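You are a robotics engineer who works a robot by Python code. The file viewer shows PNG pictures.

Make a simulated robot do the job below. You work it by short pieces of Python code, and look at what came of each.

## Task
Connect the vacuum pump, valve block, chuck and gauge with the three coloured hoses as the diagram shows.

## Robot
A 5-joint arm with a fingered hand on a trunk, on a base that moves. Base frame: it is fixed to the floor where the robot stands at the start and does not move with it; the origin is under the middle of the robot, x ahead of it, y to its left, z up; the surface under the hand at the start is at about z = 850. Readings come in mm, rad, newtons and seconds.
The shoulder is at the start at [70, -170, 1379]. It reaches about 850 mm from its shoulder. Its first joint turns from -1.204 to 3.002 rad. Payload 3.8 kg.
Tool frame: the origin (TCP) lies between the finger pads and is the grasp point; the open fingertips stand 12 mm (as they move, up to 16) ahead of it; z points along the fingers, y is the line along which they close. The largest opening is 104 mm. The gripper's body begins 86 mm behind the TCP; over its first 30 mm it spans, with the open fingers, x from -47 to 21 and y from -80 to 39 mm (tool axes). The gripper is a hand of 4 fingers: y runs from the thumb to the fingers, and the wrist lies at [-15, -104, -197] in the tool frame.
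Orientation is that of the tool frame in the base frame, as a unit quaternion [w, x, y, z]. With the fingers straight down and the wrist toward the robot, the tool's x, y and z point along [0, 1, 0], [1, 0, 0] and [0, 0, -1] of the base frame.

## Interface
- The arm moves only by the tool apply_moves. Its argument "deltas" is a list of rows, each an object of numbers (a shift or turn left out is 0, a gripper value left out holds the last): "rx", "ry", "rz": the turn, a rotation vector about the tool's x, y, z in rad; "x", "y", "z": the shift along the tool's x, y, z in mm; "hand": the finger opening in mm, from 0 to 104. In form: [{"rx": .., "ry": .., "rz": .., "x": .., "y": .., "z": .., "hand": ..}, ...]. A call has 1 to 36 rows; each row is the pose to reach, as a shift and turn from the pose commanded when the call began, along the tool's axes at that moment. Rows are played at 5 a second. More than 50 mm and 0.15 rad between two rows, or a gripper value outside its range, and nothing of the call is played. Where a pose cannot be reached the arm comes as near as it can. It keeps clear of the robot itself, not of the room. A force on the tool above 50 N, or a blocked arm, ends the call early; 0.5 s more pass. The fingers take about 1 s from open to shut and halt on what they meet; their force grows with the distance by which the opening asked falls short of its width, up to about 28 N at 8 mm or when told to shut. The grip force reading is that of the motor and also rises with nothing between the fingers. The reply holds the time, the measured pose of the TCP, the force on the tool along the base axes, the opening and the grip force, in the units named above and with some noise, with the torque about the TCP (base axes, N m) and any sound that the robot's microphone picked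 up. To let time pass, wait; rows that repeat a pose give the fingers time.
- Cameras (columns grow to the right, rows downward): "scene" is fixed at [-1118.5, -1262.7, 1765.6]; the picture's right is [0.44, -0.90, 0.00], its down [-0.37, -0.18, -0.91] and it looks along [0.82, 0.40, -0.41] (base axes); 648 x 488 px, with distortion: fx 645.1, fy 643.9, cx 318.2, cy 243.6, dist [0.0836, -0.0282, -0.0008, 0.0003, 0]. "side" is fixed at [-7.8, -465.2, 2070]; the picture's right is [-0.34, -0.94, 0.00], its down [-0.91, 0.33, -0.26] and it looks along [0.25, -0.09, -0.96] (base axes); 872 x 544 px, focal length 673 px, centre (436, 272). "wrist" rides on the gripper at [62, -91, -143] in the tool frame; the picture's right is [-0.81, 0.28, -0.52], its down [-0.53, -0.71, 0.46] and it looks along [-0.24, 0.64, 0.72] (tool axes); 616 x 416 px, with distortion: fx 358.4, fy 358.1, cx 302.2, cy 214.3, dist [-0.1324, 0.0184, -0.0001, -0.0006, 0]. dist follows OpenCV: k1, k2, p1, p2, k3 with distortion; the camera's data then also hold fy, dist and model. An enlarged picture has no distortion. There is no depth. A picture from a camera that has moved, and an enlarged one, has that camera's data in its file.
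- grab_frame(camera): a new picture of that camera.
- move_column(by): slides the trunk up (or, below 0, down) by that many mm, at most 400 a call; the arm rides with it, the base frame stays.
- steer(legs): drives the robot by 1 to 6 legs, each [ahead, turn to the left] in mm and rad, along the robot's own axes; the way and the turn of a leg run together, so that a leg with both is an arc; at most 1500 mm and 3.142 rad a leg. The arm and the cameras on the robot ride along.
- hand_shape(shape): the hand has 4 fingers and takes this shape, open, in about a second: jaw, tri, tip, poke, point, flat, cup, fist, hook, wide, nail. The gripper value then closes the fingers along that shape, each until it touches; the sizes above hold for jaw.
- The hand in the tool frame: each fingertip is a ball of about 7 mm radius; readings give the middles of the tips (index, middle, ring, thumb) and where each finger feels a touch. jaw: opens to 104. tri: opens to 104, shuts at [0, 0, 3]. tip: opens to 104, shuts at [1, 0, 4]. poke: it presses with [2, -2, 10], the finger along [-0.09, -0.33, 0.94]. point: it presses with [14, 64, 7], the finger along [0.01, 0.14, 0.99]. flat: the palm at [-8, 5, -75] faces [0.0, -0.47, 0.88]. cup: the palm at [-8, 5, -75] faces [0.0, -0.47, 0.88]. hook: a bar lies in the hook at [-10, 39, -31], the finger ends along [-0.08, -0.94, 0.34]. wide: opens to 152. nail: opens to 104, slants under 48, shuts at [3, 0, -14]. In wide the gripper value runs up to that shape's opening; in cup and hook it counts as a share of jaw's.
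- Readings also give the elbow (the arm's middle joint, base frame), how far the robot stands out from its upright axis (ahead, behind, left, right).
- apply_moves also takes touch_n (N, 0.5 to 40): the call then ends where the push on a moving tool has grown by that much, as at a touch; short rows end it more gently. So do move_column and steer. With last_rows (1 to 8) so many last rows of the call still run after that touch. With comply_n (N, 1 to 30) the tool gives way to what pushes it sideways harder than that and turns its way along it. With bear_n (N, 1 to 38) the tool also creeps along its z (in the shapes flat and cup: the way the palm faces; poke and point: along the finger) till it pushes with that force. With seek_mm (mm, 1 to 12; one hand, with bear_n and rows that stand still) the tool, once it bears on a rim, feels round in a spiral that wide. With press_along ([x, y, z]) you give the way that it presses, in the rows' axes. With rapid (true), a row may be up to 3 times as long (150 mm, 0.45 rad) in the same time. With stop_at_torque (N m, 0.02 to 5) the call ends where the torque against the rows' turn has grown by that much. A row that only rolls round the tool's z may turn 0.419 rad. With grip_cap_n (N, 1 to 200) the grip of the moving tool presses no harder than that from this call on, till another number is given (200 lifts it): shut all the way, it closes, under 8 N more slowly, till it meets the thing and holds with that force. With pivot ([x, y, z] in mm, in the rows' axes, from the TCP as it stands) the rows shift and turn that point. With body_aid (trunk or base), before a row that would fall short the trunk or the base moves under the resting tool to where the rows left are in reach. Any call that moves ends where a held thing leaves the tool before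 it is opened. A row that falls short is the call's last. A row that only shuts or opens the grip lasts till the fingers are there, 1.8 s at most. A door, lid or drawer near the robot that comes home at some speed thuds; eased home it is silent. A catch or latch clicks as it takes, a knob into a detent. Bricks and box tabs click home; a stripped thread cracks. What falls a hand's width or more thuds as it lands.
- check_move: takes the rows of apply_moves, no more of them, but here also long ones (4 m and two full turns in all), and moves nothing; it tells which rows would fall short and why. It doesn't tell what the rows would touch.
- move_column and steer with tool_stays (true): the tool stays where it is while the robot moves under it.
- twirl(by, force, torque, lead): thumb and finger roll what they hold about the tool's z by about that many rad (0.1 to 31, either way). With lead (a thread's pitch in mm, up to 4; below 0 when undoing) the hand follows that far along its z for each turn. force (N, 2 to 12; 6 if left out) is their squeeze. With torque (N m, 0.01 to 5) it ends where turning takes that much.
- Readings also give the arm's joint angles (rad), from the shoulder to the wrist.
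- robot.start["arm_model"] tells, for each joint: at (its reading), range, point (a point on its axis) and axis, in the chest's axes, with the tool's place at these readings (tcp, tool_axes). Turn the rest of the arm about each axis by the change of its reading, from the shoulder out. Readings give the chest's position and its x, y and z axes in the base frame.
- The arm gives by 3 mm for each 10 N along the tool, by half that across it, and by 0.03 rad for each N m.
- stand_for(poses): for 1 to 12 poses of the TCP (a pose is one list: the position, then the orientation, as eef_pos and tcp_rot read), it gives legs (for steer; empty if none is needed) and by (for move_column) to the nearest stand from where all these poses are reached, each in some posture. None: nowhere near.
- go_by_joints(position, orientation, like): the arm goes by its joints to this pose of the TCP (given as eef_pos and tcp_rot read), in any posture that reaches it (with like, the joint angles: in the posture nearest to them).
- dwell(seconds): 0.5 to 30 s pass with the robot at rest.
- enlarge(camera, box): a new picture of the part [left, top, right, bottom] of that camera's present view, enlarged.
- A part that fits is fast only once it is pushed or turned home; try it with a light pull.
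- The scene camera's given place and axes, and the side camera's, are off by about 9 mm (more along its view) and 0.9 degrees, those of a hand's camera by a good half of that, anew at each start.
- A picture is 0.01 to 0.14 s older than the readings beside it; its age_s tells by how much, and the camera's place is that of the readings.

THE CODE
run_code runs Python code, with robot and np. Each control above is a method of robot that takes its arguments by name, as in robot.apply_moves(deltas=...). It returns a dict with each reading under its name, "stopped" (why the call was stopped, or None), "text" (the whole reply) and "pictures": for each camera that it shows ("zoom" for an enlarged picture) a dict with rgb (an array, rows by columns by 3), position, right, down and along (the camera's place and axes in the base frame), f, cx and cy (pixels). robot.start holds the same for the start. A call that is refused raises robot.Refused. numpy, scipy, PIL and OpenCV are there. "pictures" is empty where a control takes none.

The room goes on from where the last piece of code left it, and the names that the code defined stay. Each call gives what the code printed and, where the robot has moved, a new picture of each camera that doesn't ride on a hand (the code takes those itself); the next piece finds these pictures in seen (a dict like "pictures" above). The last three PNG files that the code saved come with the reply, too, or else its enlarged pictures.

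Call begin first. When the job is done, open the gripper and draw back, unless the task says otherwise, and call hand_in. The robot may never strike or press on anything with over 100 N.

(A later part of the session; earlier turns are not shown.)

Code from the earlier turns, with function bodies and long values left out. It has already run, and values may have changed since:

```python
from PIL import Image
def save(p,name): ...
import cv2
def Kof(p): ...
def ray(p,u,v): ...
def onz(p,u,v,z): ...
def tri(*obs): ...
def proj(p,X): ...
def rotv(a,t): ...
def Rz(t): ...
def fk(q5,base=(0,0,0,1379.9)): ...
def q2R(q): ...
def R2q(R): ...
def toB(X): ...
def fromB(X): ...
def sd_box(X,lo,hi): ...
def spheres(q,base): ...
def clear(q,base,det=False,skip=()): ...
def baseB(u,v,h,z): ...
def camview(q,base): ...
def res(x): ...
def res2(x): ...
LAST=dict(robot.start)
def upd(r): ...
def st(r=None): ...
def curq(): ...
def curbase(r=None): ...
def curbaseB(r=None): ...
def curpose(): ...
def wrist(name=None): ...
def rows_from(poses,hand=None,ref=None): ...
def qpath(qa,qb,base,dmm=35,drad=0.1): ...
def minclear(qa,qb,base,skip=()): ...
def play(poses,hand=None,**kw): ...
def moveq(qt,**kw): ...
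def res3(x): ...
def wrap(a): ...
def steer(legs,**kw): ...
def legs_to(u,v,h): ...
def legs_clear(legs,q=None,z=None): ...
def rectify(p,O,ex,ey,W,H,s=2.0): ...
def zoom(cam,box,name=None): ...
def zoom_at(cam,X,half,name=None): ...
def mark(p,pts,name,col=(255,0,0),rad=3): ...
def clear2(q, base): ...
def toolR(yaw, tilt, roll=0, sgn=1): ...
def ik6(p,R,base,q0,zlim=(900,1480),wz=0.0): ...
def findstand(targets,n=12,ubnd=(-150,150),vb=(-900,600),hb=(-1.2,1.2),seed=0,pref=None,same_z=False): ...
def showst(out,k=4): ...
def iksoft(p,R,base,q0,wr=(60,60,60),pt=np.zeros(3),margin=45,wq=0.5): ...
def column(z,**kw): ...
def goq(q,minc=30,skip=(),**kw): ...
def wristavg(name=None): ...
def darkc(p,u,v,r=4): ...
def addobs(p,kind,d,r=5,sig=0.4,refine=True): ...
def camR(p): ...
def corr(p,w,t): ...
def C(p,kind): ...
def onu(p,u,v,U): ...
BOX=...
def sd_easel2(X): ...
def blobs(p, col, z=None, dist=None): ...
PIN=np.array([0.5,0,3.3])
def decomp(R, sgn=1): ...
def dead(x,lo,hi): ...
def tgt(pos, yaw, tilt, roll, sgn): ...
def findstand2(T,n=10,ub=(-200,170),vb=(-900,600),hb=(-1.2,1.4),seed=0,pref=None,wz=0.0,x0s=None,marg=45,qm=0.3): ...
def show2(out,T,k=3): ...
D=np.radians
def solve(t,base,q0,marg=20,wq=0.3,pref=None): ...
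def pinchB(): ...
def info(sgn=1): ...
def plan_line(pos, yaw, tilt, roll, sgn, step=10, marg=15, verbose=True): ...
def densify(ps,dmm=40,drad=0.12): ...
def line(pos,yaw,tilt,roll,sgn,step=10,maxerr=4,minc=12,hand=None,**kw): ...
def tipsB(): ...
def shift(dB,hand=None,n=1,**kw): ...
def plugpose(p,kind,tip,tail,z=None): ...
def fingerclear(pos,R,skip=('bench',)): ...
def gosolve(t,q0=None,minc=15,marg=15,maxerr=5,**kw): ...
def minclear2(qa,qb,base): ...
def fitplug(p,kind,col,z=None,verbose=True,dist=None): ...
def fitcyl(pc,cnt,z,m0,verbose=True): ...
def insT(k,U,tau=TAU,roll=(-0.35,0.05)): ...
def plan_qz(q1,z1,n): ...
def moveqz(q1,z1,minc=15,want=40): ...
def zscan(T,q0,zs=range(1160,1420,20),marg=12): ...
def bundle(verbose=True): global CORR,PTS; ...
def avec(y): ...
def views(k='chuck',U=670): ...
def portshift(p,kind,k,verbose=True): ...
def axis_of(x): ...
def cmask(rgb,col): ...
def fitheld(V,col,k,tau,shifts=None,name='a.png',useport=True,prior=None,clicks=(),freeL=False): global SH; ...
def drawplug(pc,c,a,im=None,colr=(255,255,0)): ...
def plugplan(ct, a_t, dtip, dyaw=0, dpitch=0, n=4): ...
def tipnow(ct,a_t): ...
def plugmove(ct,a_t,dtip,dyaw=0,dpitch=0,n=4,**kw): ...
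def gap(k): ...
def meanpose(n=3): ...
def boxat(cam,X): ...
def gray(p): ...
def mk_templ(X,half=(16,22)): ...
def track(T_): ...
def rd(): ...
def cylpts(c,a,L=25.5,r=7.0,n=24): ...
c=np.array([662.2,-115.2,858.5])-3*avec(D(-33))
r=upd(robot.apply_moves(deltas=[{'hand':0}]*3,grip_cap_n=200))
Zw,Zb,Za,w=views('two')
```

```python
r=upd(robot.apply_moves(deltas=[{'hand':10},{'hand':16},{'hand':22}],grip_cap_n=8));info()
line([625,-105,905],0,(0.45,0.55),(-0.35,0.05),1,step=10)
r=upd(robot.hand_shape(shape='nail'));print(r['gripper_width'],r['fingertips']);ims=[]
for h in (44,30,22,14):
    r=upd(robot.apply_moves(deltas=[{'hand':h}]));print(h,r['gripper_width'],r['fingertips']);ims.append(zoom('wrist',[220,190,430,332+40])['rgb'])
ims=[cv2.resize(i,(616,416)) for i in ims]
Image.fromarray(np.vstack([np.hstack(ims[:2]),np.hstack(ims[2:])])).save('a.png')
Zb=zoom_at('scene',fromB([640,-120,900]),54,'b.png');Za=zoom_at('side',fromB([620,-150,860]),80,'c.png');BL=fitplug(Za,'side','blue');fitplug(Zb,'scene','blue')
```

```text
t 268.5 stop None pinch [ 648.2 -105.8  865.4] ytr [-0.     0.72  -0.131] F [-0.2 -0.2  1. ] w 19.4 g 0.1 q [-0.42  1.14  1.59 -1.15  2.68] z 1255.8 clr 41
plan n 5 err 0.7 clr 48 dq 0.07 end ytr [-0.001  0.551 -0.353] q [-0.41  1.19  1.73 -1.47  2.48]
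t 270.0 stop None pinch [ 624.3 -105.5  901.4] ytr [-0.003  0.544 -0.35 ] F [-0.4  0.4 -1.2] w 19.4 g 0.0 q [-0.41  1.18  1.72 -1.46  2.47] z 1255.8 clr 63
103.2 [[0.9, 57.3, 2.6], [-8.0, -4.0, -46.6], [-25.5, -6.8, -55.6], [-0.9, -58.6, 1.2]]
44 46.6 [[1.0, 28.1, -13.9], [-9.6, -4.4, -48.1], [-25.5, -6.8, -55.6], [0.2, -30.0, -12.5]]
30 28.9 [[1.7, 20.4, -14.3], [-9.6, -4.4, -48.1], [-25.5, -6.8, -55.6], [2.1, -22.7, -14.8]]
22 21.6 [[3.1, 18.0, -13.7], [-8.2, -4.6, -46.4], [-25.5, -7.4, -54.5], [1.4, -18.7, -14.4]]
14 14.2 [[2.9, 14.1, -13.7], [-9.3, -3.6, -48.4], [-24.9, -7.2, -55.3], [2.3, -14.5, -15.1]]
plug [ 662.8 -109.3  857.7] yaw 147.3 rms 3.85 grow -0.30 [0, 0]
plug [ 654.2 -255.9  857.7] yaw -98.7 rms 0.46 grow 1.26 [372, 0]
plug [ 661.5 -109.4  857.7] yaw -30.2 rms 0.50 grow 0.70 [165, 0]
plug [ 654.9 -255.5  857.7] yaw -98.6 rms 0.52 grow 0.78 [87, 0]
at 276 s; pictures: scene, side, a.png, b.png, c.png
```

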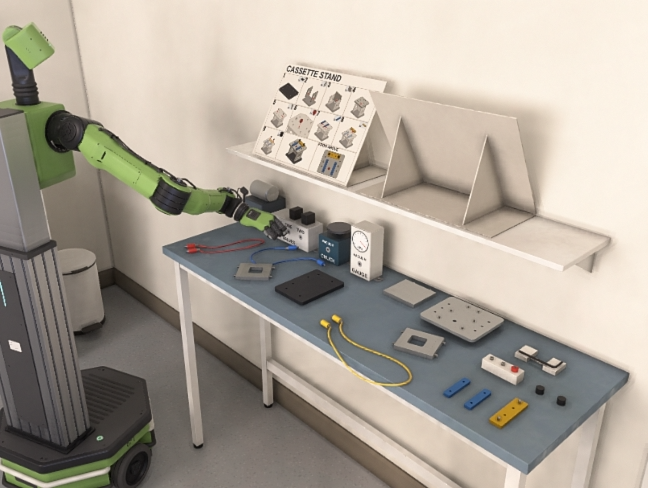

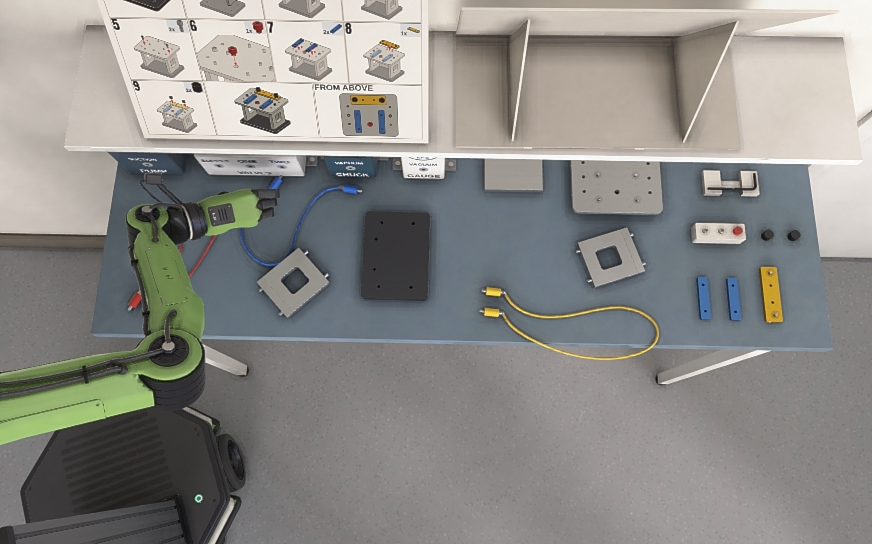

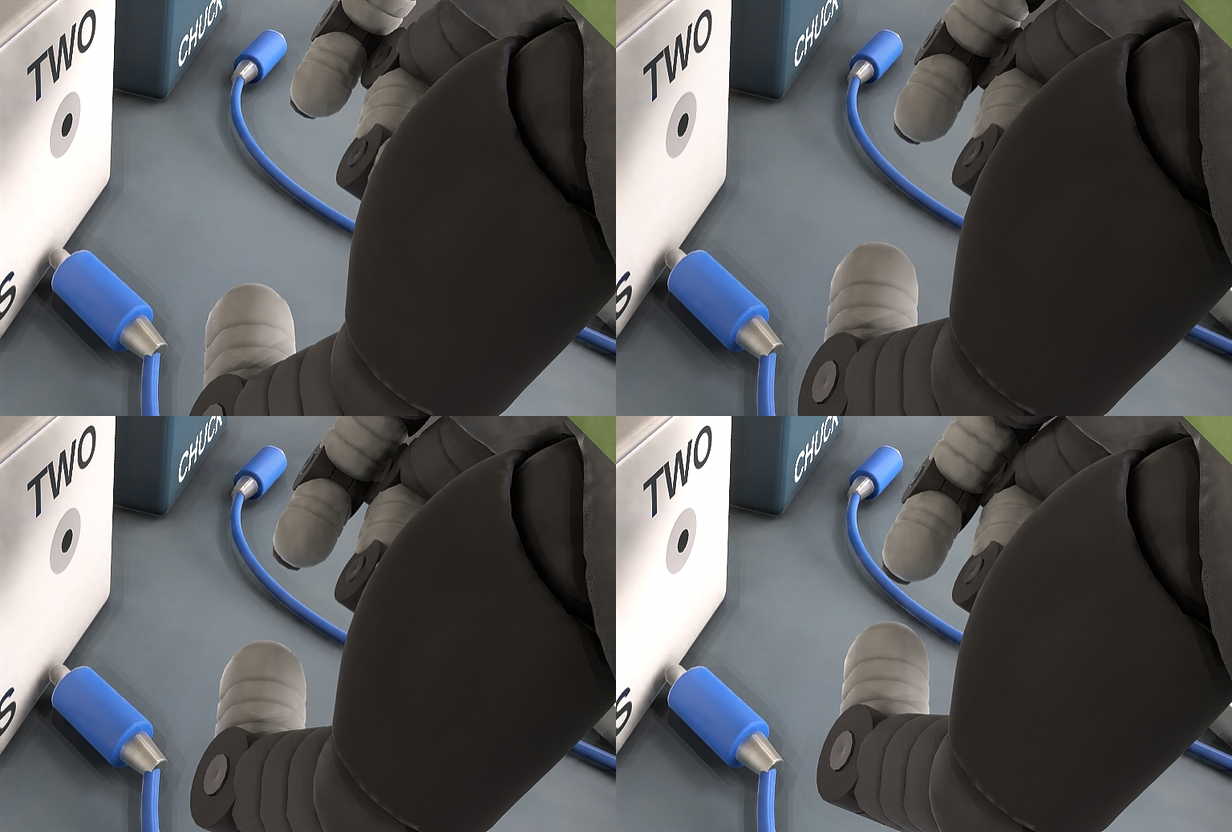

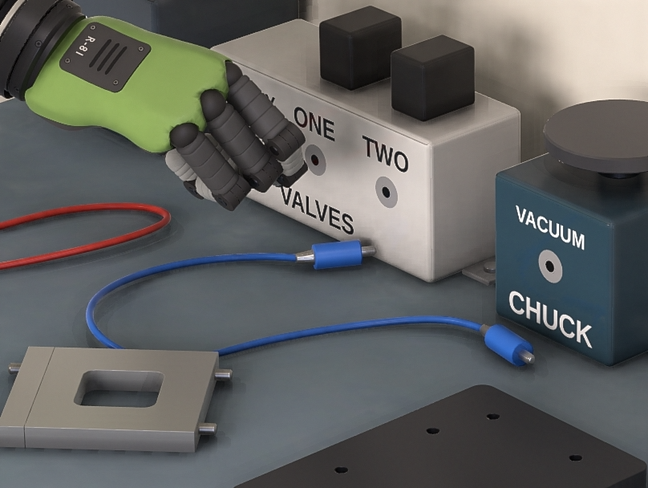

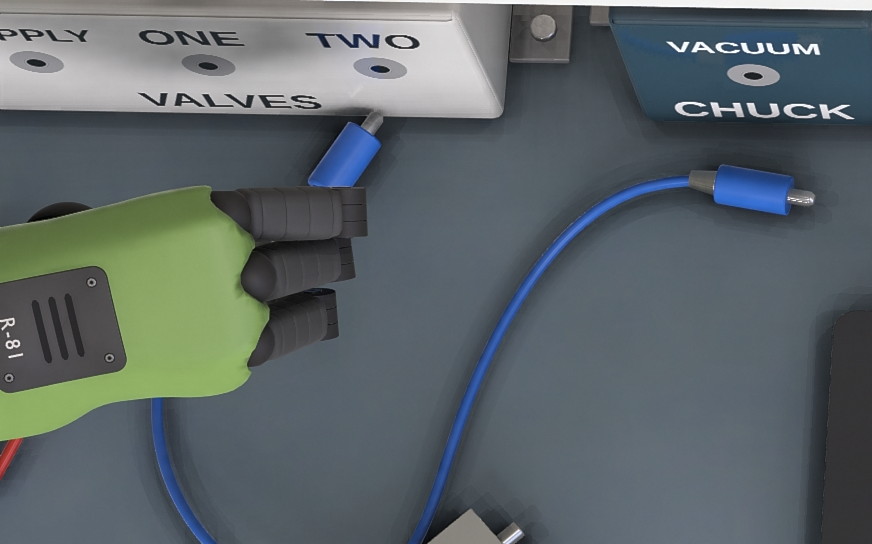

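```python
sd=C(seen['side'],'side')
for px in [(241,235),(247,255),(262,264),(277,264),(295,245),(303,215),(190,275),(170,295),(215,230)]: print(px,toB(onz(sd,*px,853)).round(0))
Tl=[tgt([528,-92,860],(D(-10),D(60)),(0.0,0.45),(-0.12,0.12),1),tgt([470,-52,860],(D(-10),D(60)),(0.0,0.45),(-0.12,0.12),1),tgt([415,-25,860],(D(-10),D(60)),(0.0,0.45),(-0.12,0.12),1)]
zscan(Tl,[-0.3,1.0,1.8,-1.3,2.3],range(1250,1450,40),marg=25)
```

```text
(241, 235) [558. -51. 853.]
(247, 255) [519. -66. 853.]
(262, 264) [502. -96. 853.]
(277, 264) [ 502. -125.  853.]
(295, 245) [ 540. -156.  853.]
(303, 215) [ 601. -166.  853.]
(190, 275) [478.  37. 853.]
(170, 295) [438.  70. 853.]
(215, 230) [568.  -0. 853.]
1250  | [-0.54  1.08  1.88 -1.67  2.68] e29.6 c25 [-0.18  0.53 -0.27] | [-0.91  1.25  2.14 -1.65  2.97] e21.2 c30 [-0.02  0.51 -0.23] | [-0.89  1.12  2.29 -1.85  2.97] e14.9 c39 [-0.15  0.48 -0.19]
1290  | [-0.97  1.39  1.83 -1.15  2.97] e10.0 c30 [ 0.2   0.47 -0.17] | [-0.96  1.26  2.05 -1.44  2.97] e7.4 c45 [ 0.06  0.47 -0.16] | [-0.93  1.11  2.2  -1.67  2.97] e2.4 c51 [-0.1   0.45 -0.13]
1330  | [-0.79  1.18  1.73 -1.09  2.73] e0.0 c40 [ 0.17  0.45 -0.12] | [-0.69  0.98  1.92 -1.53  2.75] e0.0 c53 [-0.13  0.45 -0.12] | [-1.11  1.32  2.1  -1.29  2.47] e0.0 c69 [ 0.62 -0.   -0.12]
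1370  | [-0.43  0.88  1.56 -1.34  2.48] e0.0 c43 [-0.13  0.4  -0.12] | [-0.63  0.91  1.8  -1.38  2.44] e0.0 c58 [ 0.06  0.27 -0.12] | [-0.76  0.92  1.95 -1.44  2.21] e0.0 c68 [ 0.32  0.04 -0.12]
1410  | [-0.36  0.81  1.42 -1.19  2.3 ] e0.0 c46 [-0.02  0.31 -0.09] | [-0.51  0.8   1.64 -1.33  2.29] e0.0 c59 [ 0.06  0.2  -0.09] | [-0.63  0.78  1.8  -1.42  2.27] e0.0 c67 [ 0.1   0.11 -0.07]
at 276 s; pictures: none, as the robot has not moved
```

```python
bb=baseB(*curbaseB()[:3],1385)
qh,e=solve(tgt([535,-100,925],(D(-10),D(30)),(0.1,0.5),(-0.3,0.1),1),bb,np.array([-0.43,0.88,1.56,-1.34,2.48]));print(qh,e)
moveqz(qh,1385);info()
upd(robot.hand_shape(shape='tip'));r=upd(robot.apply_moves(deltas=[{'hand':0}],grip_cap_n=5));print(r['fingertips'])
line([535,-100,872],(D(-10),D(30)),(0.1,0.45),(-0.1,0.05),1,step=10)
line([535,-100,856],(D(-10),D(30)),(0.1,0.45),(-0.08,0.05),1,step=2,touch_n=2.5);print(LAST.get('touch'))
zt=pinchB()[2]+1.0
line([492,-60,zt],(D(-10),D(30)),(0.1,0.45),(-0.08,0.05),1,step=6,touch_n=6)
Za=zoom_at('side',fromB([540,-110,860]),130,'c.png');Zb=zoom_at('scene',fromB([540,-100,880]),60,'b.png')
```

```text
[-0.475  0.983  1.682 -1.474  2.48 ] 9.429085650936031e-05
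moveqz steps 6 clr 30
t 283.3 stop None pinch [538.4 -99.5 927.3] ytr [-0.093  0.394 -0.234] F [-0.1  0.1  1.5] w 14.2 g 0.1 q [-0.47  0.98  1.68 -1.48  2.48] z 1387.4 clr 61
[[0.0, 46.5, 6.3], [-8.8, -3.6, -47.6], [-24.3, -6.8, -55.1], [-0.4, -22.9, 3.7]]
plan n 6 err 0.0 clr 53 dq 0.04 end ytr [-0.104  0.424 -0.1  ] q [-0.43  0.89  1.52 -1.26  2.49]
t 293.5 stop None pinch [ 532.8 -100.6  871.6] ytr [-0.105  0.421 -0.103] F [-0.6 -0.4  0.1] w 46.1 g 0.1 q [-0.44  0.89  1.52 -1.25  2.49] z 1387.4 clr 53
plan n 8 err 0.0 clr 36 dq 0.01 end ytr [-0.127  0.432 -0.064] q [-0.4   0.85  1.46 -1.21  2.49]
STOPPED stopped in row 8: the force on the tool changed by as much as was asked; the commanded pose now lies on the row's line, as far along as the tool got
t 297.1 stop stopped in row 8: the force on the tool changed by as much as was asked; the commanded pose now lies on the row's line, as far along as the tool got pinch [533.2 -98.4 858.6] ytr [-0.123  0.438 -0.066] F [-0.7  0.2  1.1] w 48.9 g 4.6 q [-0.42  0.86  1.48 -1.21  2.51] z 1387.4 clr 39
[[-2.3, 5.5, 6.8], None, None, [-2.3, -2.1, 4.9]]
plan n 10 err 0.0 clr 39 dq 0.02 end ytr [-0.058  0.361 -0.062] q [-0.53  0.85  1.67 -1.32  2.5 ]
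t 302.3 stop None pinch [491.5 -60.9 859. ] ytr [-0.054  0.359 -0.065] F [ 0.3 -0.7  0. ] w 48.9 g 5.0 q [-0.54  0.85  1.67 -1.31  2.5 ] z 1387.4 clr 49
at 303 s; pictures: scene, side, c.png, b.png
```

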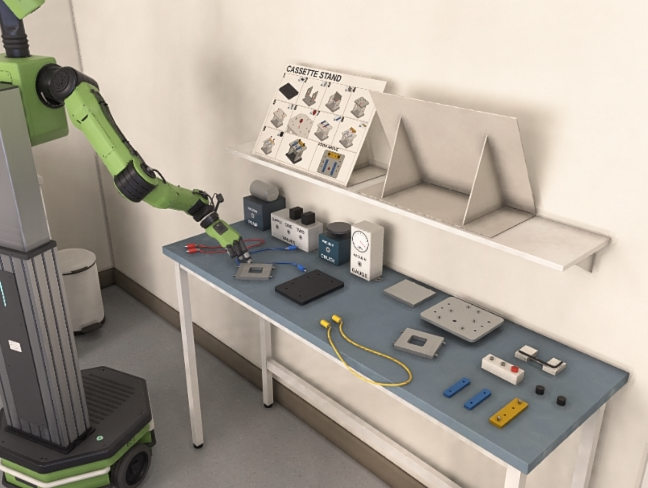

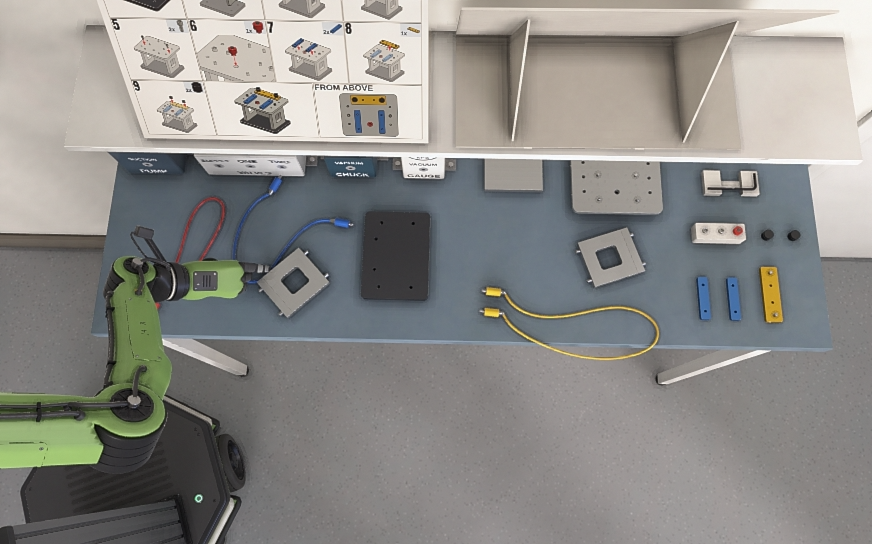

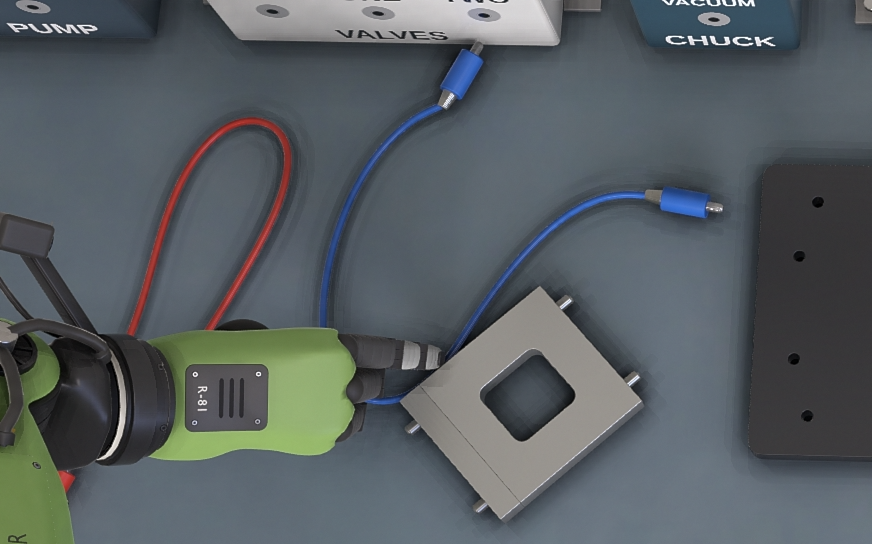

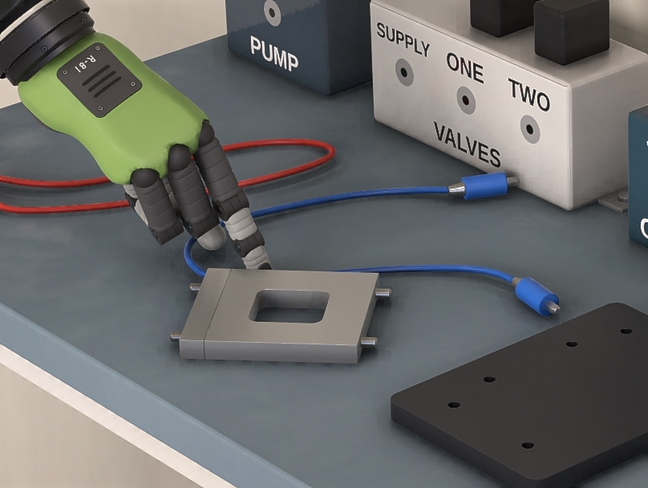

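```python
r=upd(robot.dwell(seconds=0.5));print(r['text']);print(tipsB());w=wrist('a.png')
```

```text
time_s: 305.6
eef_pos: [435.0, -233.7, 862.0]
tcp_rot: [0.069, 0.963, -0.201, 0.168]
ft_force: [0.6, 0.3, -0.2]
mean force: [0.23, 0.29, -0.49]
moment: [-0.04, -0.04, 0.04]
gripper_width: 48.9
grip_force: 4.7
shape: tip
fingertips: [[0.9, 47.0, 6.2], [-9.1, -3.0, -57.6], [-24.9, -5.0, -64.5], [1.7, 0.8, -0.4]]
joint angles: [-0.536, 0.853, 0.0, 1.67, 0.0, -1.314, 2.498]
elbow: [161.6, -92.3, 1182.9]
trunk travel left (down, up): [-840.0, 100.0]
robot x, y, heading: [181.5, 332.5, 0.003]
stands out: [323.0, 272.0, 309.0, 622.0]
chest position: [179.0, 331.1, 1387.4]
chest axes: [[1.0, 0.0034, 0.0], [-0.0034, 1.0, 0.0003], [0.0, -0.0003, 1.0]]
[[ 490.537 -108.076  859.594]
 [ 491.464  -61.535  863.023]]
at 306 s; pictures: scene, side, a.png
```

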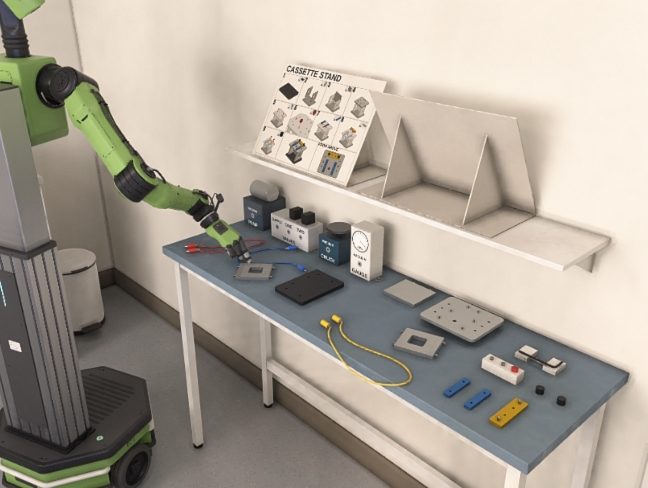

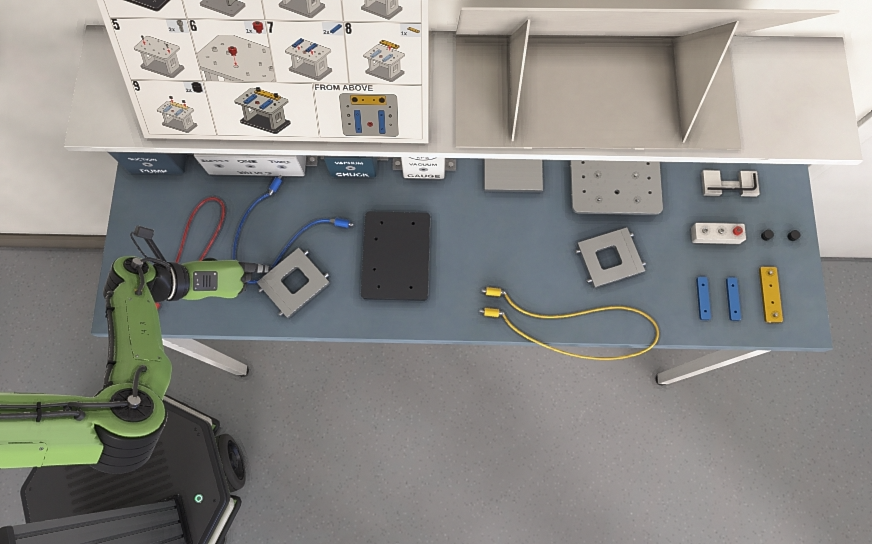

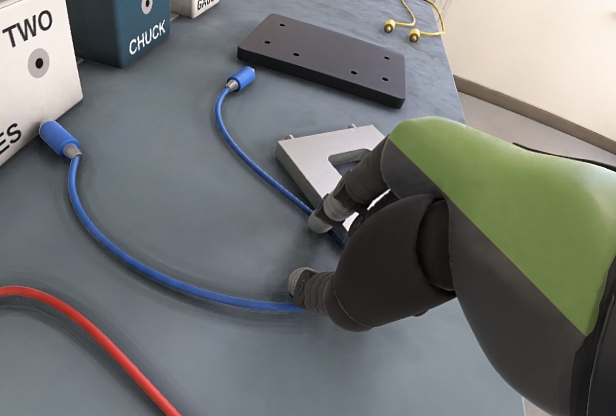

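```python
def upd(r):
    if 'eef_pos' in r: LAST['touch']=None
    for k,v in r.items():
        if k not in('pictures',): LAST[k]=v
    return r
line([497,-60,880],(D(-10),D(30)),(0.1,0.45),(-0.12,0.05),1,step=8)
r=upd(robot.apply_moves(deltas=[{'hand':30}],grip_cap_n=12));r=upd(robot.apply_moves(deltas=[{'hand':0}]));print(r['gripper_width'],r['fingertips'])
line([500,-62,865],(D(-10),D(30)),(0.1,0.45),(-0.08,0.05),1,step=6)
line([500,-62,856],(D(-10),D(30)),(0.1,0.45),(-0.06,0.05),1,step=2,touch_n=2.5);print(LAST.get('touch'))
zt=pinchB()[2]+0.7
line([440,-32,zt],(D(-10),D(30)),(0.0,0.45),(-0.06,0.05),1,step=6,touch_n=6)
Za=zoom_at('side',fromB([540,-110,860]),130,'c.png');w=wrist('a.png')
```

```text
plan n 3 err 0.0 clr 56 dq 0.02 end ytr [-0.02   0.358 -0.101] q [-0.56  0.9   1.74 -1.36  2.5 ]
t 308.9 stop None pinch [497.8 -59.5 880.3] ytr [-0.024  0.357 -0.104] F [0.1 0.1 0.1] w 48.9 g 5.3 q [-0.56  0.9   1.73 -1.37  2.5 ] z 1387.4 clr 71
0.1 [[3.0, 1.3, 4.5], [-7.8, -3.9, -49.8], [-25.4, -6.7, -60.0], [-0.3, -6.8, 3.0]]
plan n 3 err 0.0 clr 54 dq 0.02 end ytr [-0.055  0.371 -0.07 ] q [-0.52  0.86  1.67 -1.32  2.5 ]
t 313.8 stop None pinch [500.2 -61.4 863.7] ytr [-0.051  0.373 -0.069] F [-0.4  0.3 -0.1] w 0.1 g 11.9 q [-0.52  0.86  1.67 -1.31  2.5 ] z 1387.4 clr 53
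plan n 4 err 0.0 clr 45 dq 0.01 end ytr [-0.065  0.375 -0.05 ] q [-0.51  0.84  1.64 -1.29  2.5 ]
STOPPED stopped in row 3: the force on the tool changed by as much as was asked; the commanded pose now lies on the row's line, as far along as the tool got
t 315.7 stop stopped in row 3: the force on the tool changed by as much as was asked; the commanded pose now lies on the row's line, as far along as the tool got pinch [500.8 -62.2 861.1] ytr [-0.058  0.375 -0.059] F [ 0.1 -0.1  1.7] w 0.1 g 12.5 q [-0.52  0.86  1.65 -1.3   2.5 ] z 1387.0 clr 49
None
plan n 12 err 0.0 clr 51 dq 0.02 end ytr [-0.032  0.287 -0.058] q [-0.65  0.84  1.84 -1.42  2.52]
t 321.5 stop None pinch [440.4 -33.2 862.6] ytr [-0.033  0.29  -0.054] F [-0.6 -0.4  0.4] w 0.1 g 12.0 q [-0.66  0.84  1.84 -1.42  2.52] z 1387.0 clr 63
at 322 s; pictures: scene, side, c.png, a.png
```

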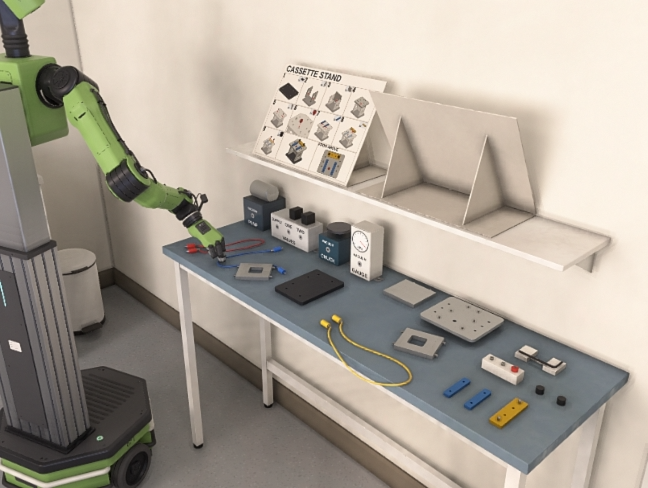

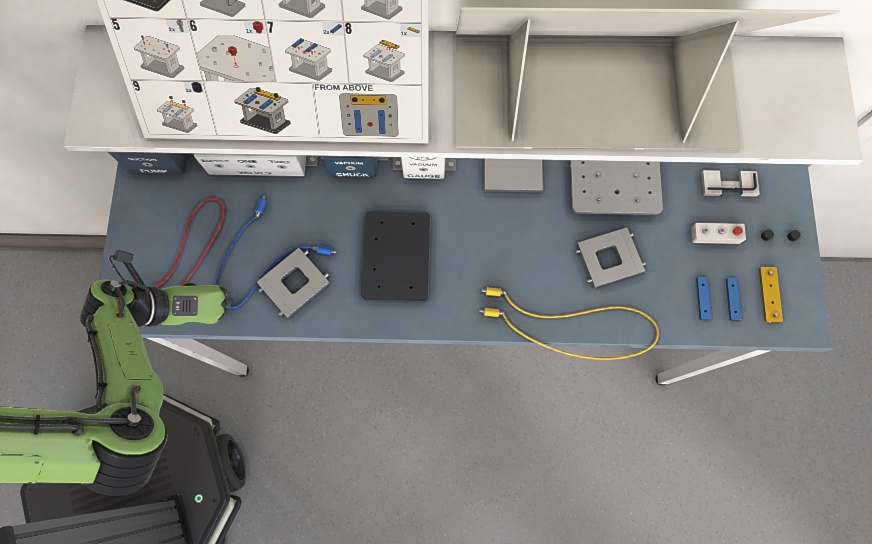

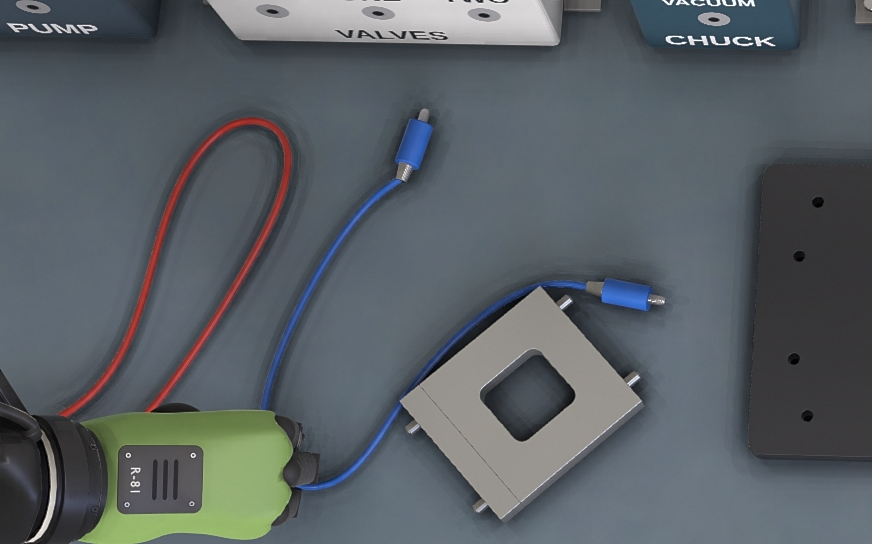

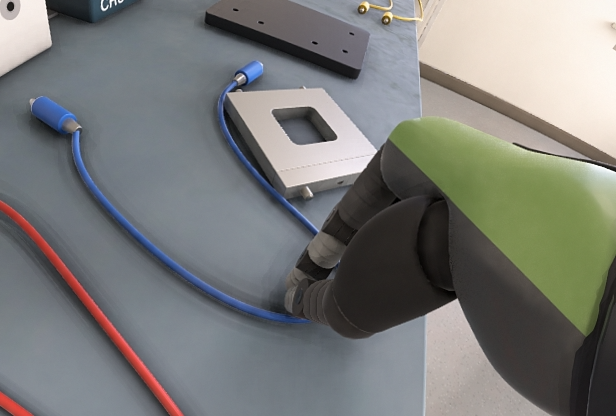

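```python
line([450,-35,905],(D(-10),D(30)),(0.0,0.45),(-0.2,0.05),1,step=10)
Za=zoom_at('side',fromB([590,-140,860]),90,'c.png');BL=fitplug(Za,'side','blue')
upd(robot.hand_shape(shape='nail'));r=upd(robot.apply_moves(deltas=[{'hand':26}],grip_cap_n=12));print(r['gripper_width'],r['fingertips'])
HS_nail=np.array([[2.6,19,-14,7],[3,33,-20,9],[7,46,-40,11],[2,-20,-14.5,7],[2,-43,-20,10],[3,-47,-55,18],[-18,25,-50,19],[-18,0,-50,15],[-12,15,-90,32],[-12,-40,-100,36],[-15,-70,-150,42],[62,-91,-143,23],[30,-95,-150,20]],float)
PIN_tip=PIN.copy();PIN_nail=np.array([2.6,0,-14.4])
HS=HS_nail;PIN=PIN_nail
c1,y1=[b for b in BL if b[0][1]>-140][0]
zscan([tgt(c1,y1,0.5,0,1),tgt([645,-128.5,895.6],0,0.5,(-0.5,0.2),1),tgt([668,-128.5,895.6],0,0.5,(-0.5,0.2),1)],[-0.1,0.9,1.4,-1.4,2.5],range(1240,1400,20))
```

```text
plan n 5 err 0.0 clr 73 dq 0.03 end ytr [ 0.04   0.279 -0.149] q [-0.71  0.95  1.96 -1.53  2.53]
t 326.0 stop None pinch [450.  -33.3 903.9] ytr [ 0.04   0.273 -0.147] F [-0.6  0.4 -0.4] w 0.1 g 11.9 q [-0.7   0.95  1.96 -1.53  2.52] z 1387.0 clr 104
plug [615.5 -89.3 857.7] yaw -13.7 rms 0.45 grow 1.27 [214, 0]
plug [ 529.5 -213.4  857.7] yaw -100.1 rms 0.40 grow 1.24 [308, 0]
25.5 [[2.8, 18.2, -13.6], [-9.9, -4.1, -46.5], [-24.8, -7.6, -55.4], [1.3, -21.2, -15.4]]
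1240  | [-0.11  0.92  1.54 -1.55  2.42] e25.4 c19 [-0.27  0.55 -0.13] | [-0.24  1.12  1.54 -1.36  2.29] e0.0 c53 [-0.    0.5  -0.34] | [-0.12  1.07  1.45 -1.32  2.19] e0.0 c32 [-0.   0.5 -0.3]
1260  | [-0.11  0.9   1.5  -1.49  2.43] e20.8 c22 [-0.26  0.55 -0.1 ] | [-0.22  1.08  1.49 -1.31  2.28] e0.0 c48 [-0.   0.5 -0.3] | [-0.1   1.03  1.4  -1.27  2.18] e0.0 c32 [-0.    0.5  -0.26]
1280  | [-0.11  0.88  1.46 -1.44  2.43] e16.1 c25 [-0.26  0.54 -0.08] | [-0.2   1.04  1.44 -1.25  2.27] e0.0 c45 [-0.    0.5  -0.26] | [-0.08  0.99  1.35 -1.21  2.18] e0.0 c29 [-0.    0.5  -0.22]
1300  | [-0.11  0.86  1.4  -1.38  2.42] e11.4 c27 [-0.25  0.53 -0.06] | [-0.18  1.    1.38 -1.2   2.26] e0.0 c42 [-0.    0.5  -0.22] | [-0.06  0.96  1.29 -1.16  2.17] e0.0 c26 [-0.    0.5  -0.19]
1320  | [-0.1   0.83  1.35 -1.32  2.41] e6.8 c27 [-0.24  0.52 -0.03] | [-0.15  0.96  1.32 -1.14  2.25] e0.0 c39 [-0.    0.5  -0.18] | [-0.04  0.92  1.22 -1.1   2.16] e0.0 c24 [-0.    0.5  -0.15]
1340  | [-0.08  0.8   1.28 -1.26  2.4 ] e2.1 c28 [-0.24  0.51 -0.01] | [-0.12  0.92  1.26 -1.08  2.23] e0.0 c38 [-0.    0.5  -0.14] | [-0.01  0.89  1.15 -1.04  2.15] e0.0 c23 [-0.    0.5  -0.12]
1360  | [-0.06  0.78  1.21 -1.2   2.38] e2.5 c29 [-0.24  0.49  0.01] | [-0.09  0.89  1.18 -1.01  2.22] e0.0 c37 [-0.   0.5 -0.1] | [ 0.02  0.86  1.07 -0.97  2.13] e0.0 c23 [-0.    0.5  -0.08]
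1380  | [-0.03  0.75  1.14 -1.14  2.36] e7.1 c30 [-0.23  0.48  0.04] | [-0.06  0.85  1.1  -0.94  2.2 ] e0.0 c37 [-0.    0.5  -0.07] | [ 0.06  0.82  0.98 -0.9   2.11] e0.0 c24 [-0.    0.5  -0.05]
at 329 s; pictures: scene, side, c.png
```

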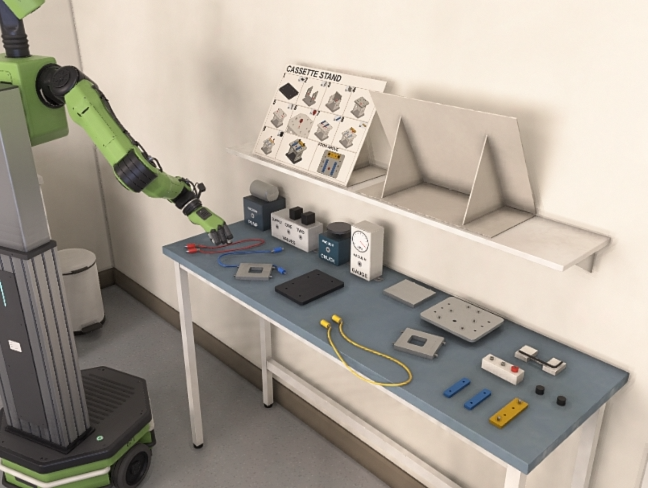

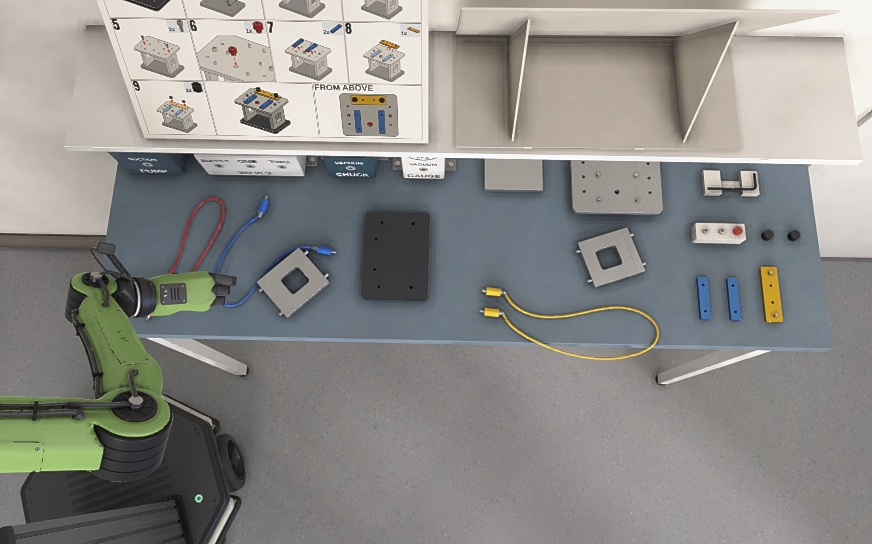

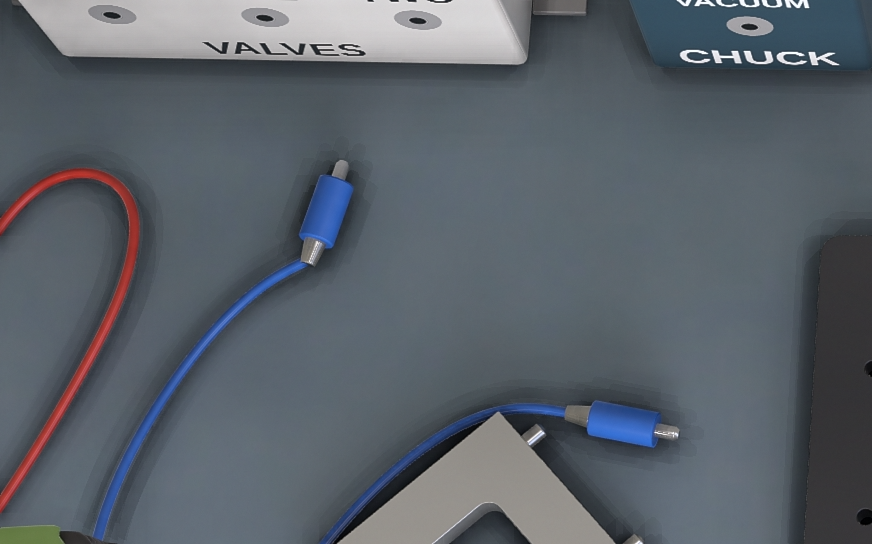

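```python
def bestz(t,q0,zs,marg=12):
    b=curbaseB();res=[]
    for z in zs:
        q,e=solve(t,baseB(*b[:3],z),np.array(q0,float),marg=marg);res.append((e,z,q))
    res.sort(key=lambda a:a[0]);return res[0]
cp=c1-1.0*avec(y1)
e,zb,qp=bestz(tgt(cp,y1,0.5,0,1),[-0.07,0.79,1.25,-1.23,2.39],range(1335,1366,3));print(e,zb,qp)
print(clear(qp,baseB(*curbaseB()[:3],zb+22),True))
moveqz(qp,zb+22,minc=8,want=20);info()
w=wrist('a.png');fitplug(w,'wrist','blue',dist=190)
line([cp[0],cp[1],pinchB()[2]],y1,(0.48,0.52),(-0.01,0.01),1,step=3)
column(curbase()[3]-12,touch_n=3);info()
column(curbase()[3]-14,touch_n=3);info();print(LAST['touch'],tipsB())
Zw=zoom('wrist',[240,220,390,321],'a.png');Zb=zoom_at('scene',fromB([620,-90,880]),54,'b.png')
```

```text
0.10276413728845513 1350 [-0.073  0.793  1.255 -1.235  2.391]
{'bench': (19, 10), 'wall': (140, 21), 'shelf': (73, 9), 'bracket': (43, 21), 'easel1': (95, 9), 'pump': (85, 21), 'motor': (70, 21), 'valve': (49, 14), 'knobs': (72, 15), 'chuck': (108, 12), 'gauge': (230, 12), 'frame': (36, 16), 'plate': (147, 12), 'easel2': (387, 18)}
moveqz steps 2 clr 19
t 332.4 stop None pinch [616.1 -88.2 882.2] ytr [-0.238  0.5   -0.   ] F [ 0.3 -1.4 -0.4] w 26.4 g 0.1 q [-0.07  0.79  1.26 -1.24  2.39] z 1372.8 clr 42
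plug [616.2 -89.6 857.7] yaw -13.1 rms 0.52 grow 0.67 [0, 0]
plan n 1 err 0.0 clr 41 dq 0.00 end ytr [-0.238  0.498 -0.003] q [-0.07  0.79  1.26 -1.24  2.39]
t 333.7 stop None pinch [613.6 -89.1 883.1] ytr [-0.239  0.498 -0.002] F [-0.6  1.  -0.3] w 26.4 g 0.1 q [-0.08  0.8   1.27 -1.25  2.4 ] z 1372.8 clr 44
t 335.1 stop None pinch [612.9 -89.1 869.3] ytr [-0.239  0.498 -0.002] F [-0.2 -0.3  0. ] w 26.4 g 0.0 q [-0.08  0.8   1.27 -1.24  2.4 ] z 1361.0 clr 39
COL STOPPED the force on the tool changed by as much as was asked; the commanded pose is now the measured one
t 336.7 stop the force on the tool changed by as much as was asked; the commanded pose is now the measured one pinch [613. -90. 859.] ytr [-0.239  0.499 -0.004] F [-0.4  0.3  0.5] w 26.7 g 0.0 q [-0.08  0.8   1.27 -1.25  2.4 ] z 1347.3 clr 27
[None, [-12.0, 2.4, -24.4], None, None] [[ 607.405 -108.914  858.1  ]
 [ 616.438  -69.013  859.153]]
at 337 s; pictures: scene, side, a.png, b.png
```

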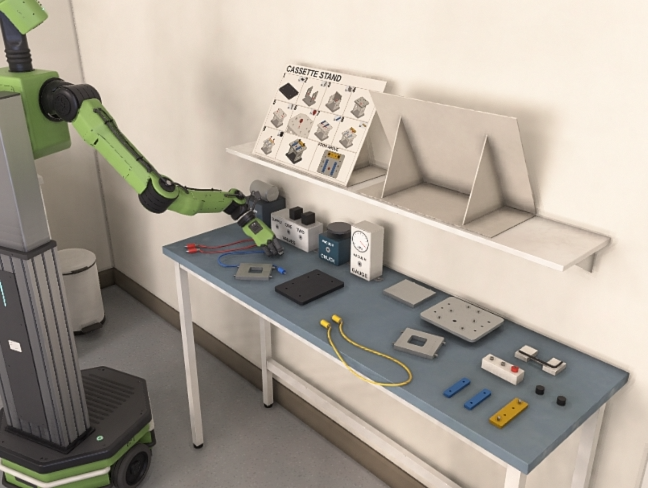

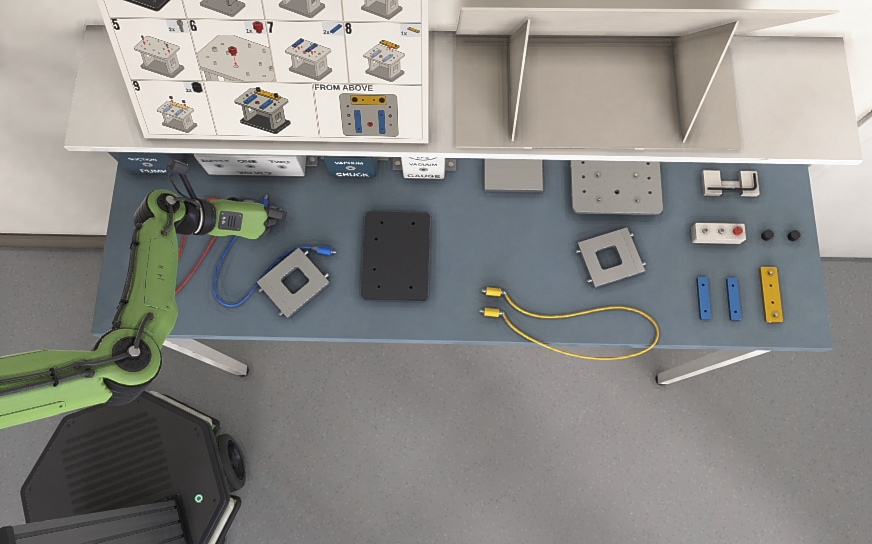

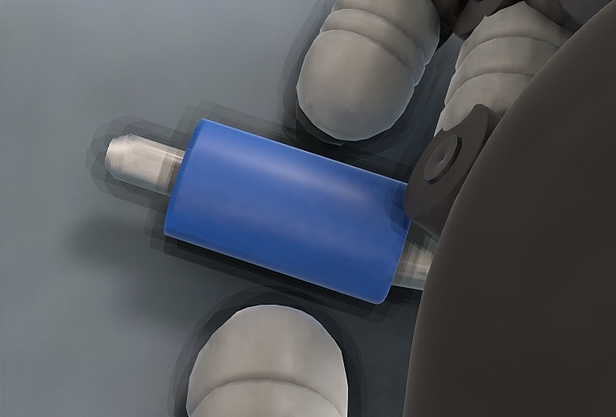

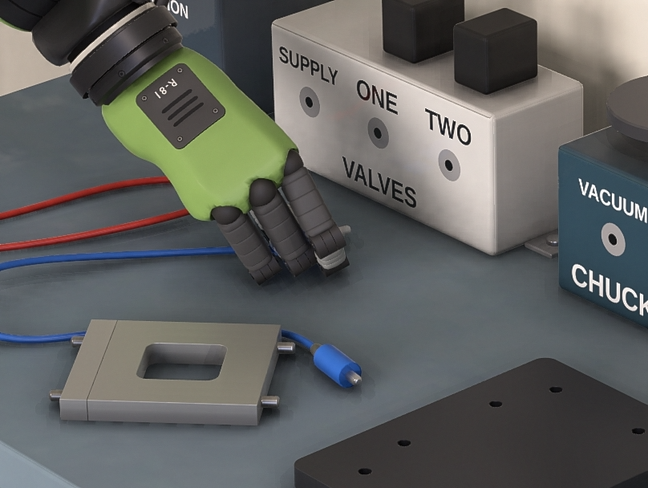

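```python
column(curbase()[3]-2,touch_n=4);info();print(LAST['touch'],tipsB())
r=upd(robot.apply_moves(deltas=[{'hand':0}],grip_cap_n=10));info();print(r['fingertips'],r.get('touch'))
upd(robot.dwell(seconds=1));info();print(LAST['fingertips'],LAST.get('touch'))
Zw1=zoom('wrist',[240,220,390,321])
column(curbase()[3]+6);info();print(LAST['fingertips'],LAST.get('touch'))
Zw=zoom('wrist',[240,220,390,321]);Image.fromarray(np.vstack([Zw1['rgb'],Zw['rgb']])).save('a.png');Zb=zoom_at('scene',fromB([620,-90,880]),54,'b.png')
```

```text
COL STOPPED the force on the tool changed by as much as was asked; the commanded pose is now the measured one
t 337.8 stop the force on the tool changed by as much as was asked; the commanded pose is now the measured one pinch [612.8 -89.8 858.5] ytr [-0.239  0.498 -0.002] F [-0.2 -0.2  3.5] w 26.8 g 0.0 q [-0.08  0.8   1.27 -1.25  2.4 ] z 1348.6 clr 27
[None, None, None, [-2.2, -23.5, -7.4]] [[ 607.213 -108.7    857.567]
 [ 617.569  -69.123  858.879]]
t 338.9 stop None pinch [613.1 -89.7 858.8] ytr [-0.239  0.498 -0.002] F [0.5 0.5 1.7] w 10.2 g 9.3 q [-0.08  0.8   1.27 -1.25  2.4 ] z 1348.6 clr 28
[[3.1, 10.5, -12.6], [-9.9, -4.1, -46.5], [-24.8, -6.9, -54.6], [2.5, -15.3, -15.0]] [[1.3, 8.4, -10.9], None, None, [1.0, -11.8, -12.2]]
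t 339.9 stop None pinch [613.5 -88.9 858.4] ytr [-0.239  0.499 -0.004] F [-0.7  0.5  1.1] w 8.4 g 4.5 q [-0.08  0.8   1.27 -1.25  2.4 ] z 1348.6 clr 28
[[4.0, 9.3, -12.9], [-8.1, -2.8, -56.3], [-25.7, -6.3, -62.7], [3.6, -14.4, -14.8]] [[3.3, 5.9, -12.7], None, None, [3.1, -8.1, -13.9]]
t 340.6 stop None pinch [612.3 -88.9 863.1] ytr [-0.239  0.499 -0.004] F [ 0.5 -0.1 -0.1] w 8.0 g 4.6 q [-0.08  0.8   1.27 -1.25  2.4 ] z 1353.2 clr 33
[[4.0, 11.5, -12.1], [-8.1, -2.8, -56.3], [-25.3, -5.1, -63.5], [3.6, -14.4, -14.8]] [[2.7, 6.3, -13.0], None, None, [2.9, -8.0, -13.6]]
at 341 s; pictures: scene, side, a.png, b.png
```

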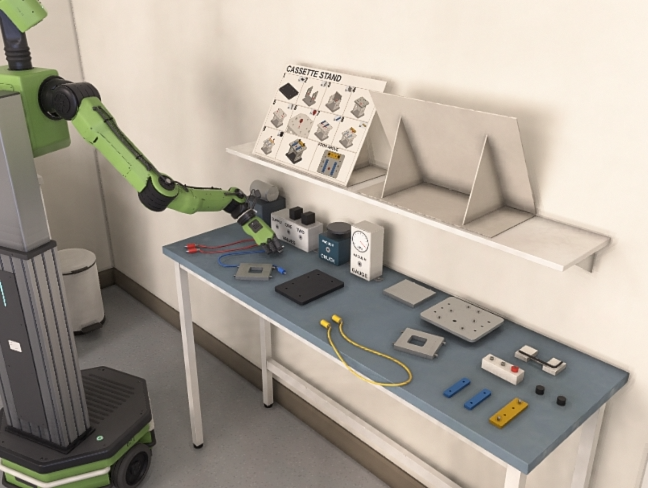

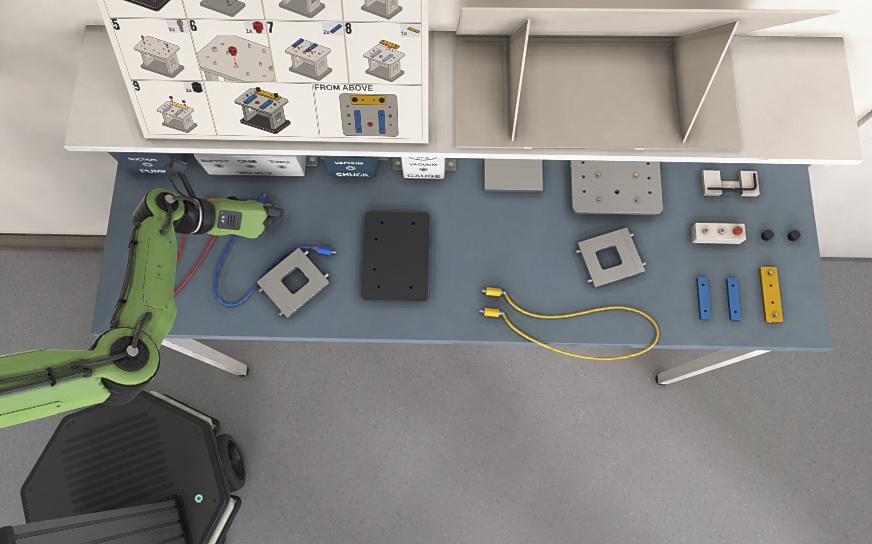

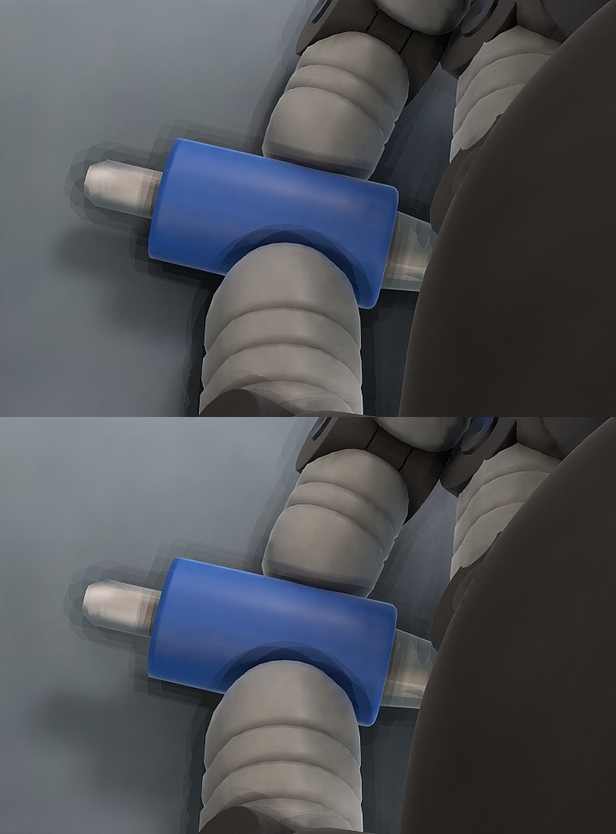

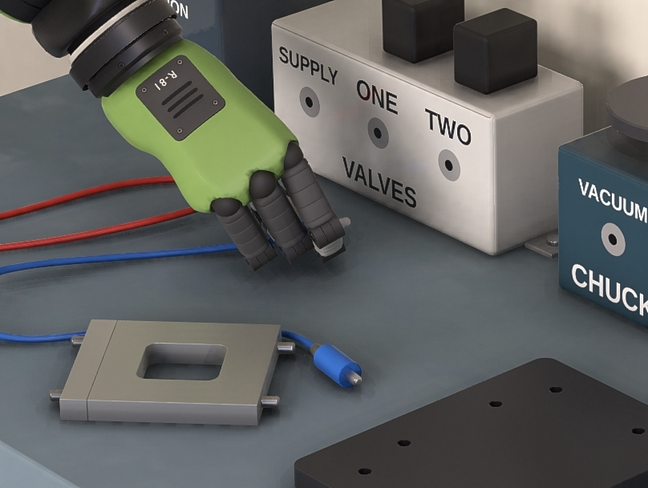

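```python
ims=[]
for cap in (16,24):
    r=upd(robot.apply_moves(deltas=[{'hand':0}]*4,grip_cap_n=cap));upd(robot.dwell(seconds=1));info();print(LAST['fingertips'],LAST.get('touch'))
    ims.append(zoom('wrist',[240,220,390,321])['rgb'])
Image.fromarray(np.vstack(ims)).save('a.png')
```

```text
t 342.5 stop None pinch [612.4 -89.1 863.1] ytr [-0.239  0.499 -0.004] F [ 0.2 -0.2 -0.3] w 8.0 g 6.9 q [-0.08  0.8   1.27 -1.25  2.4 ] z 1353.2 clr 32
[[4.2, 10.1, -12.9], [-8.2, -1.6, -59.5], [-24.8, -4.7, -65.7], [3.6, -14.4, -14.8]] [[2.0, 6.4, -13.4], None, None, [2.4, -8.0, -13.8]]
t 344.4 stop None pinch [612.4 -89.1 863.1] ytr [-0.239  0.499 -0.004] F [1.1 1.4 0.3] w 7.0 g 10.7 q [-0.08  0.8   1.27 -1.25  2.4 ] z 1353.2 clr 32
[[5.0, 10.1, -12.4], [-8.2, -1.6, -59.5], [-24.8, -4.7, -65.7], [2.8, -13.0, -15.2]] [[2.8, 5.1, -12.6], None, None, [3.9, -6.8, -12.9]]
at 344 s; pictures: scene, side, a.png
```

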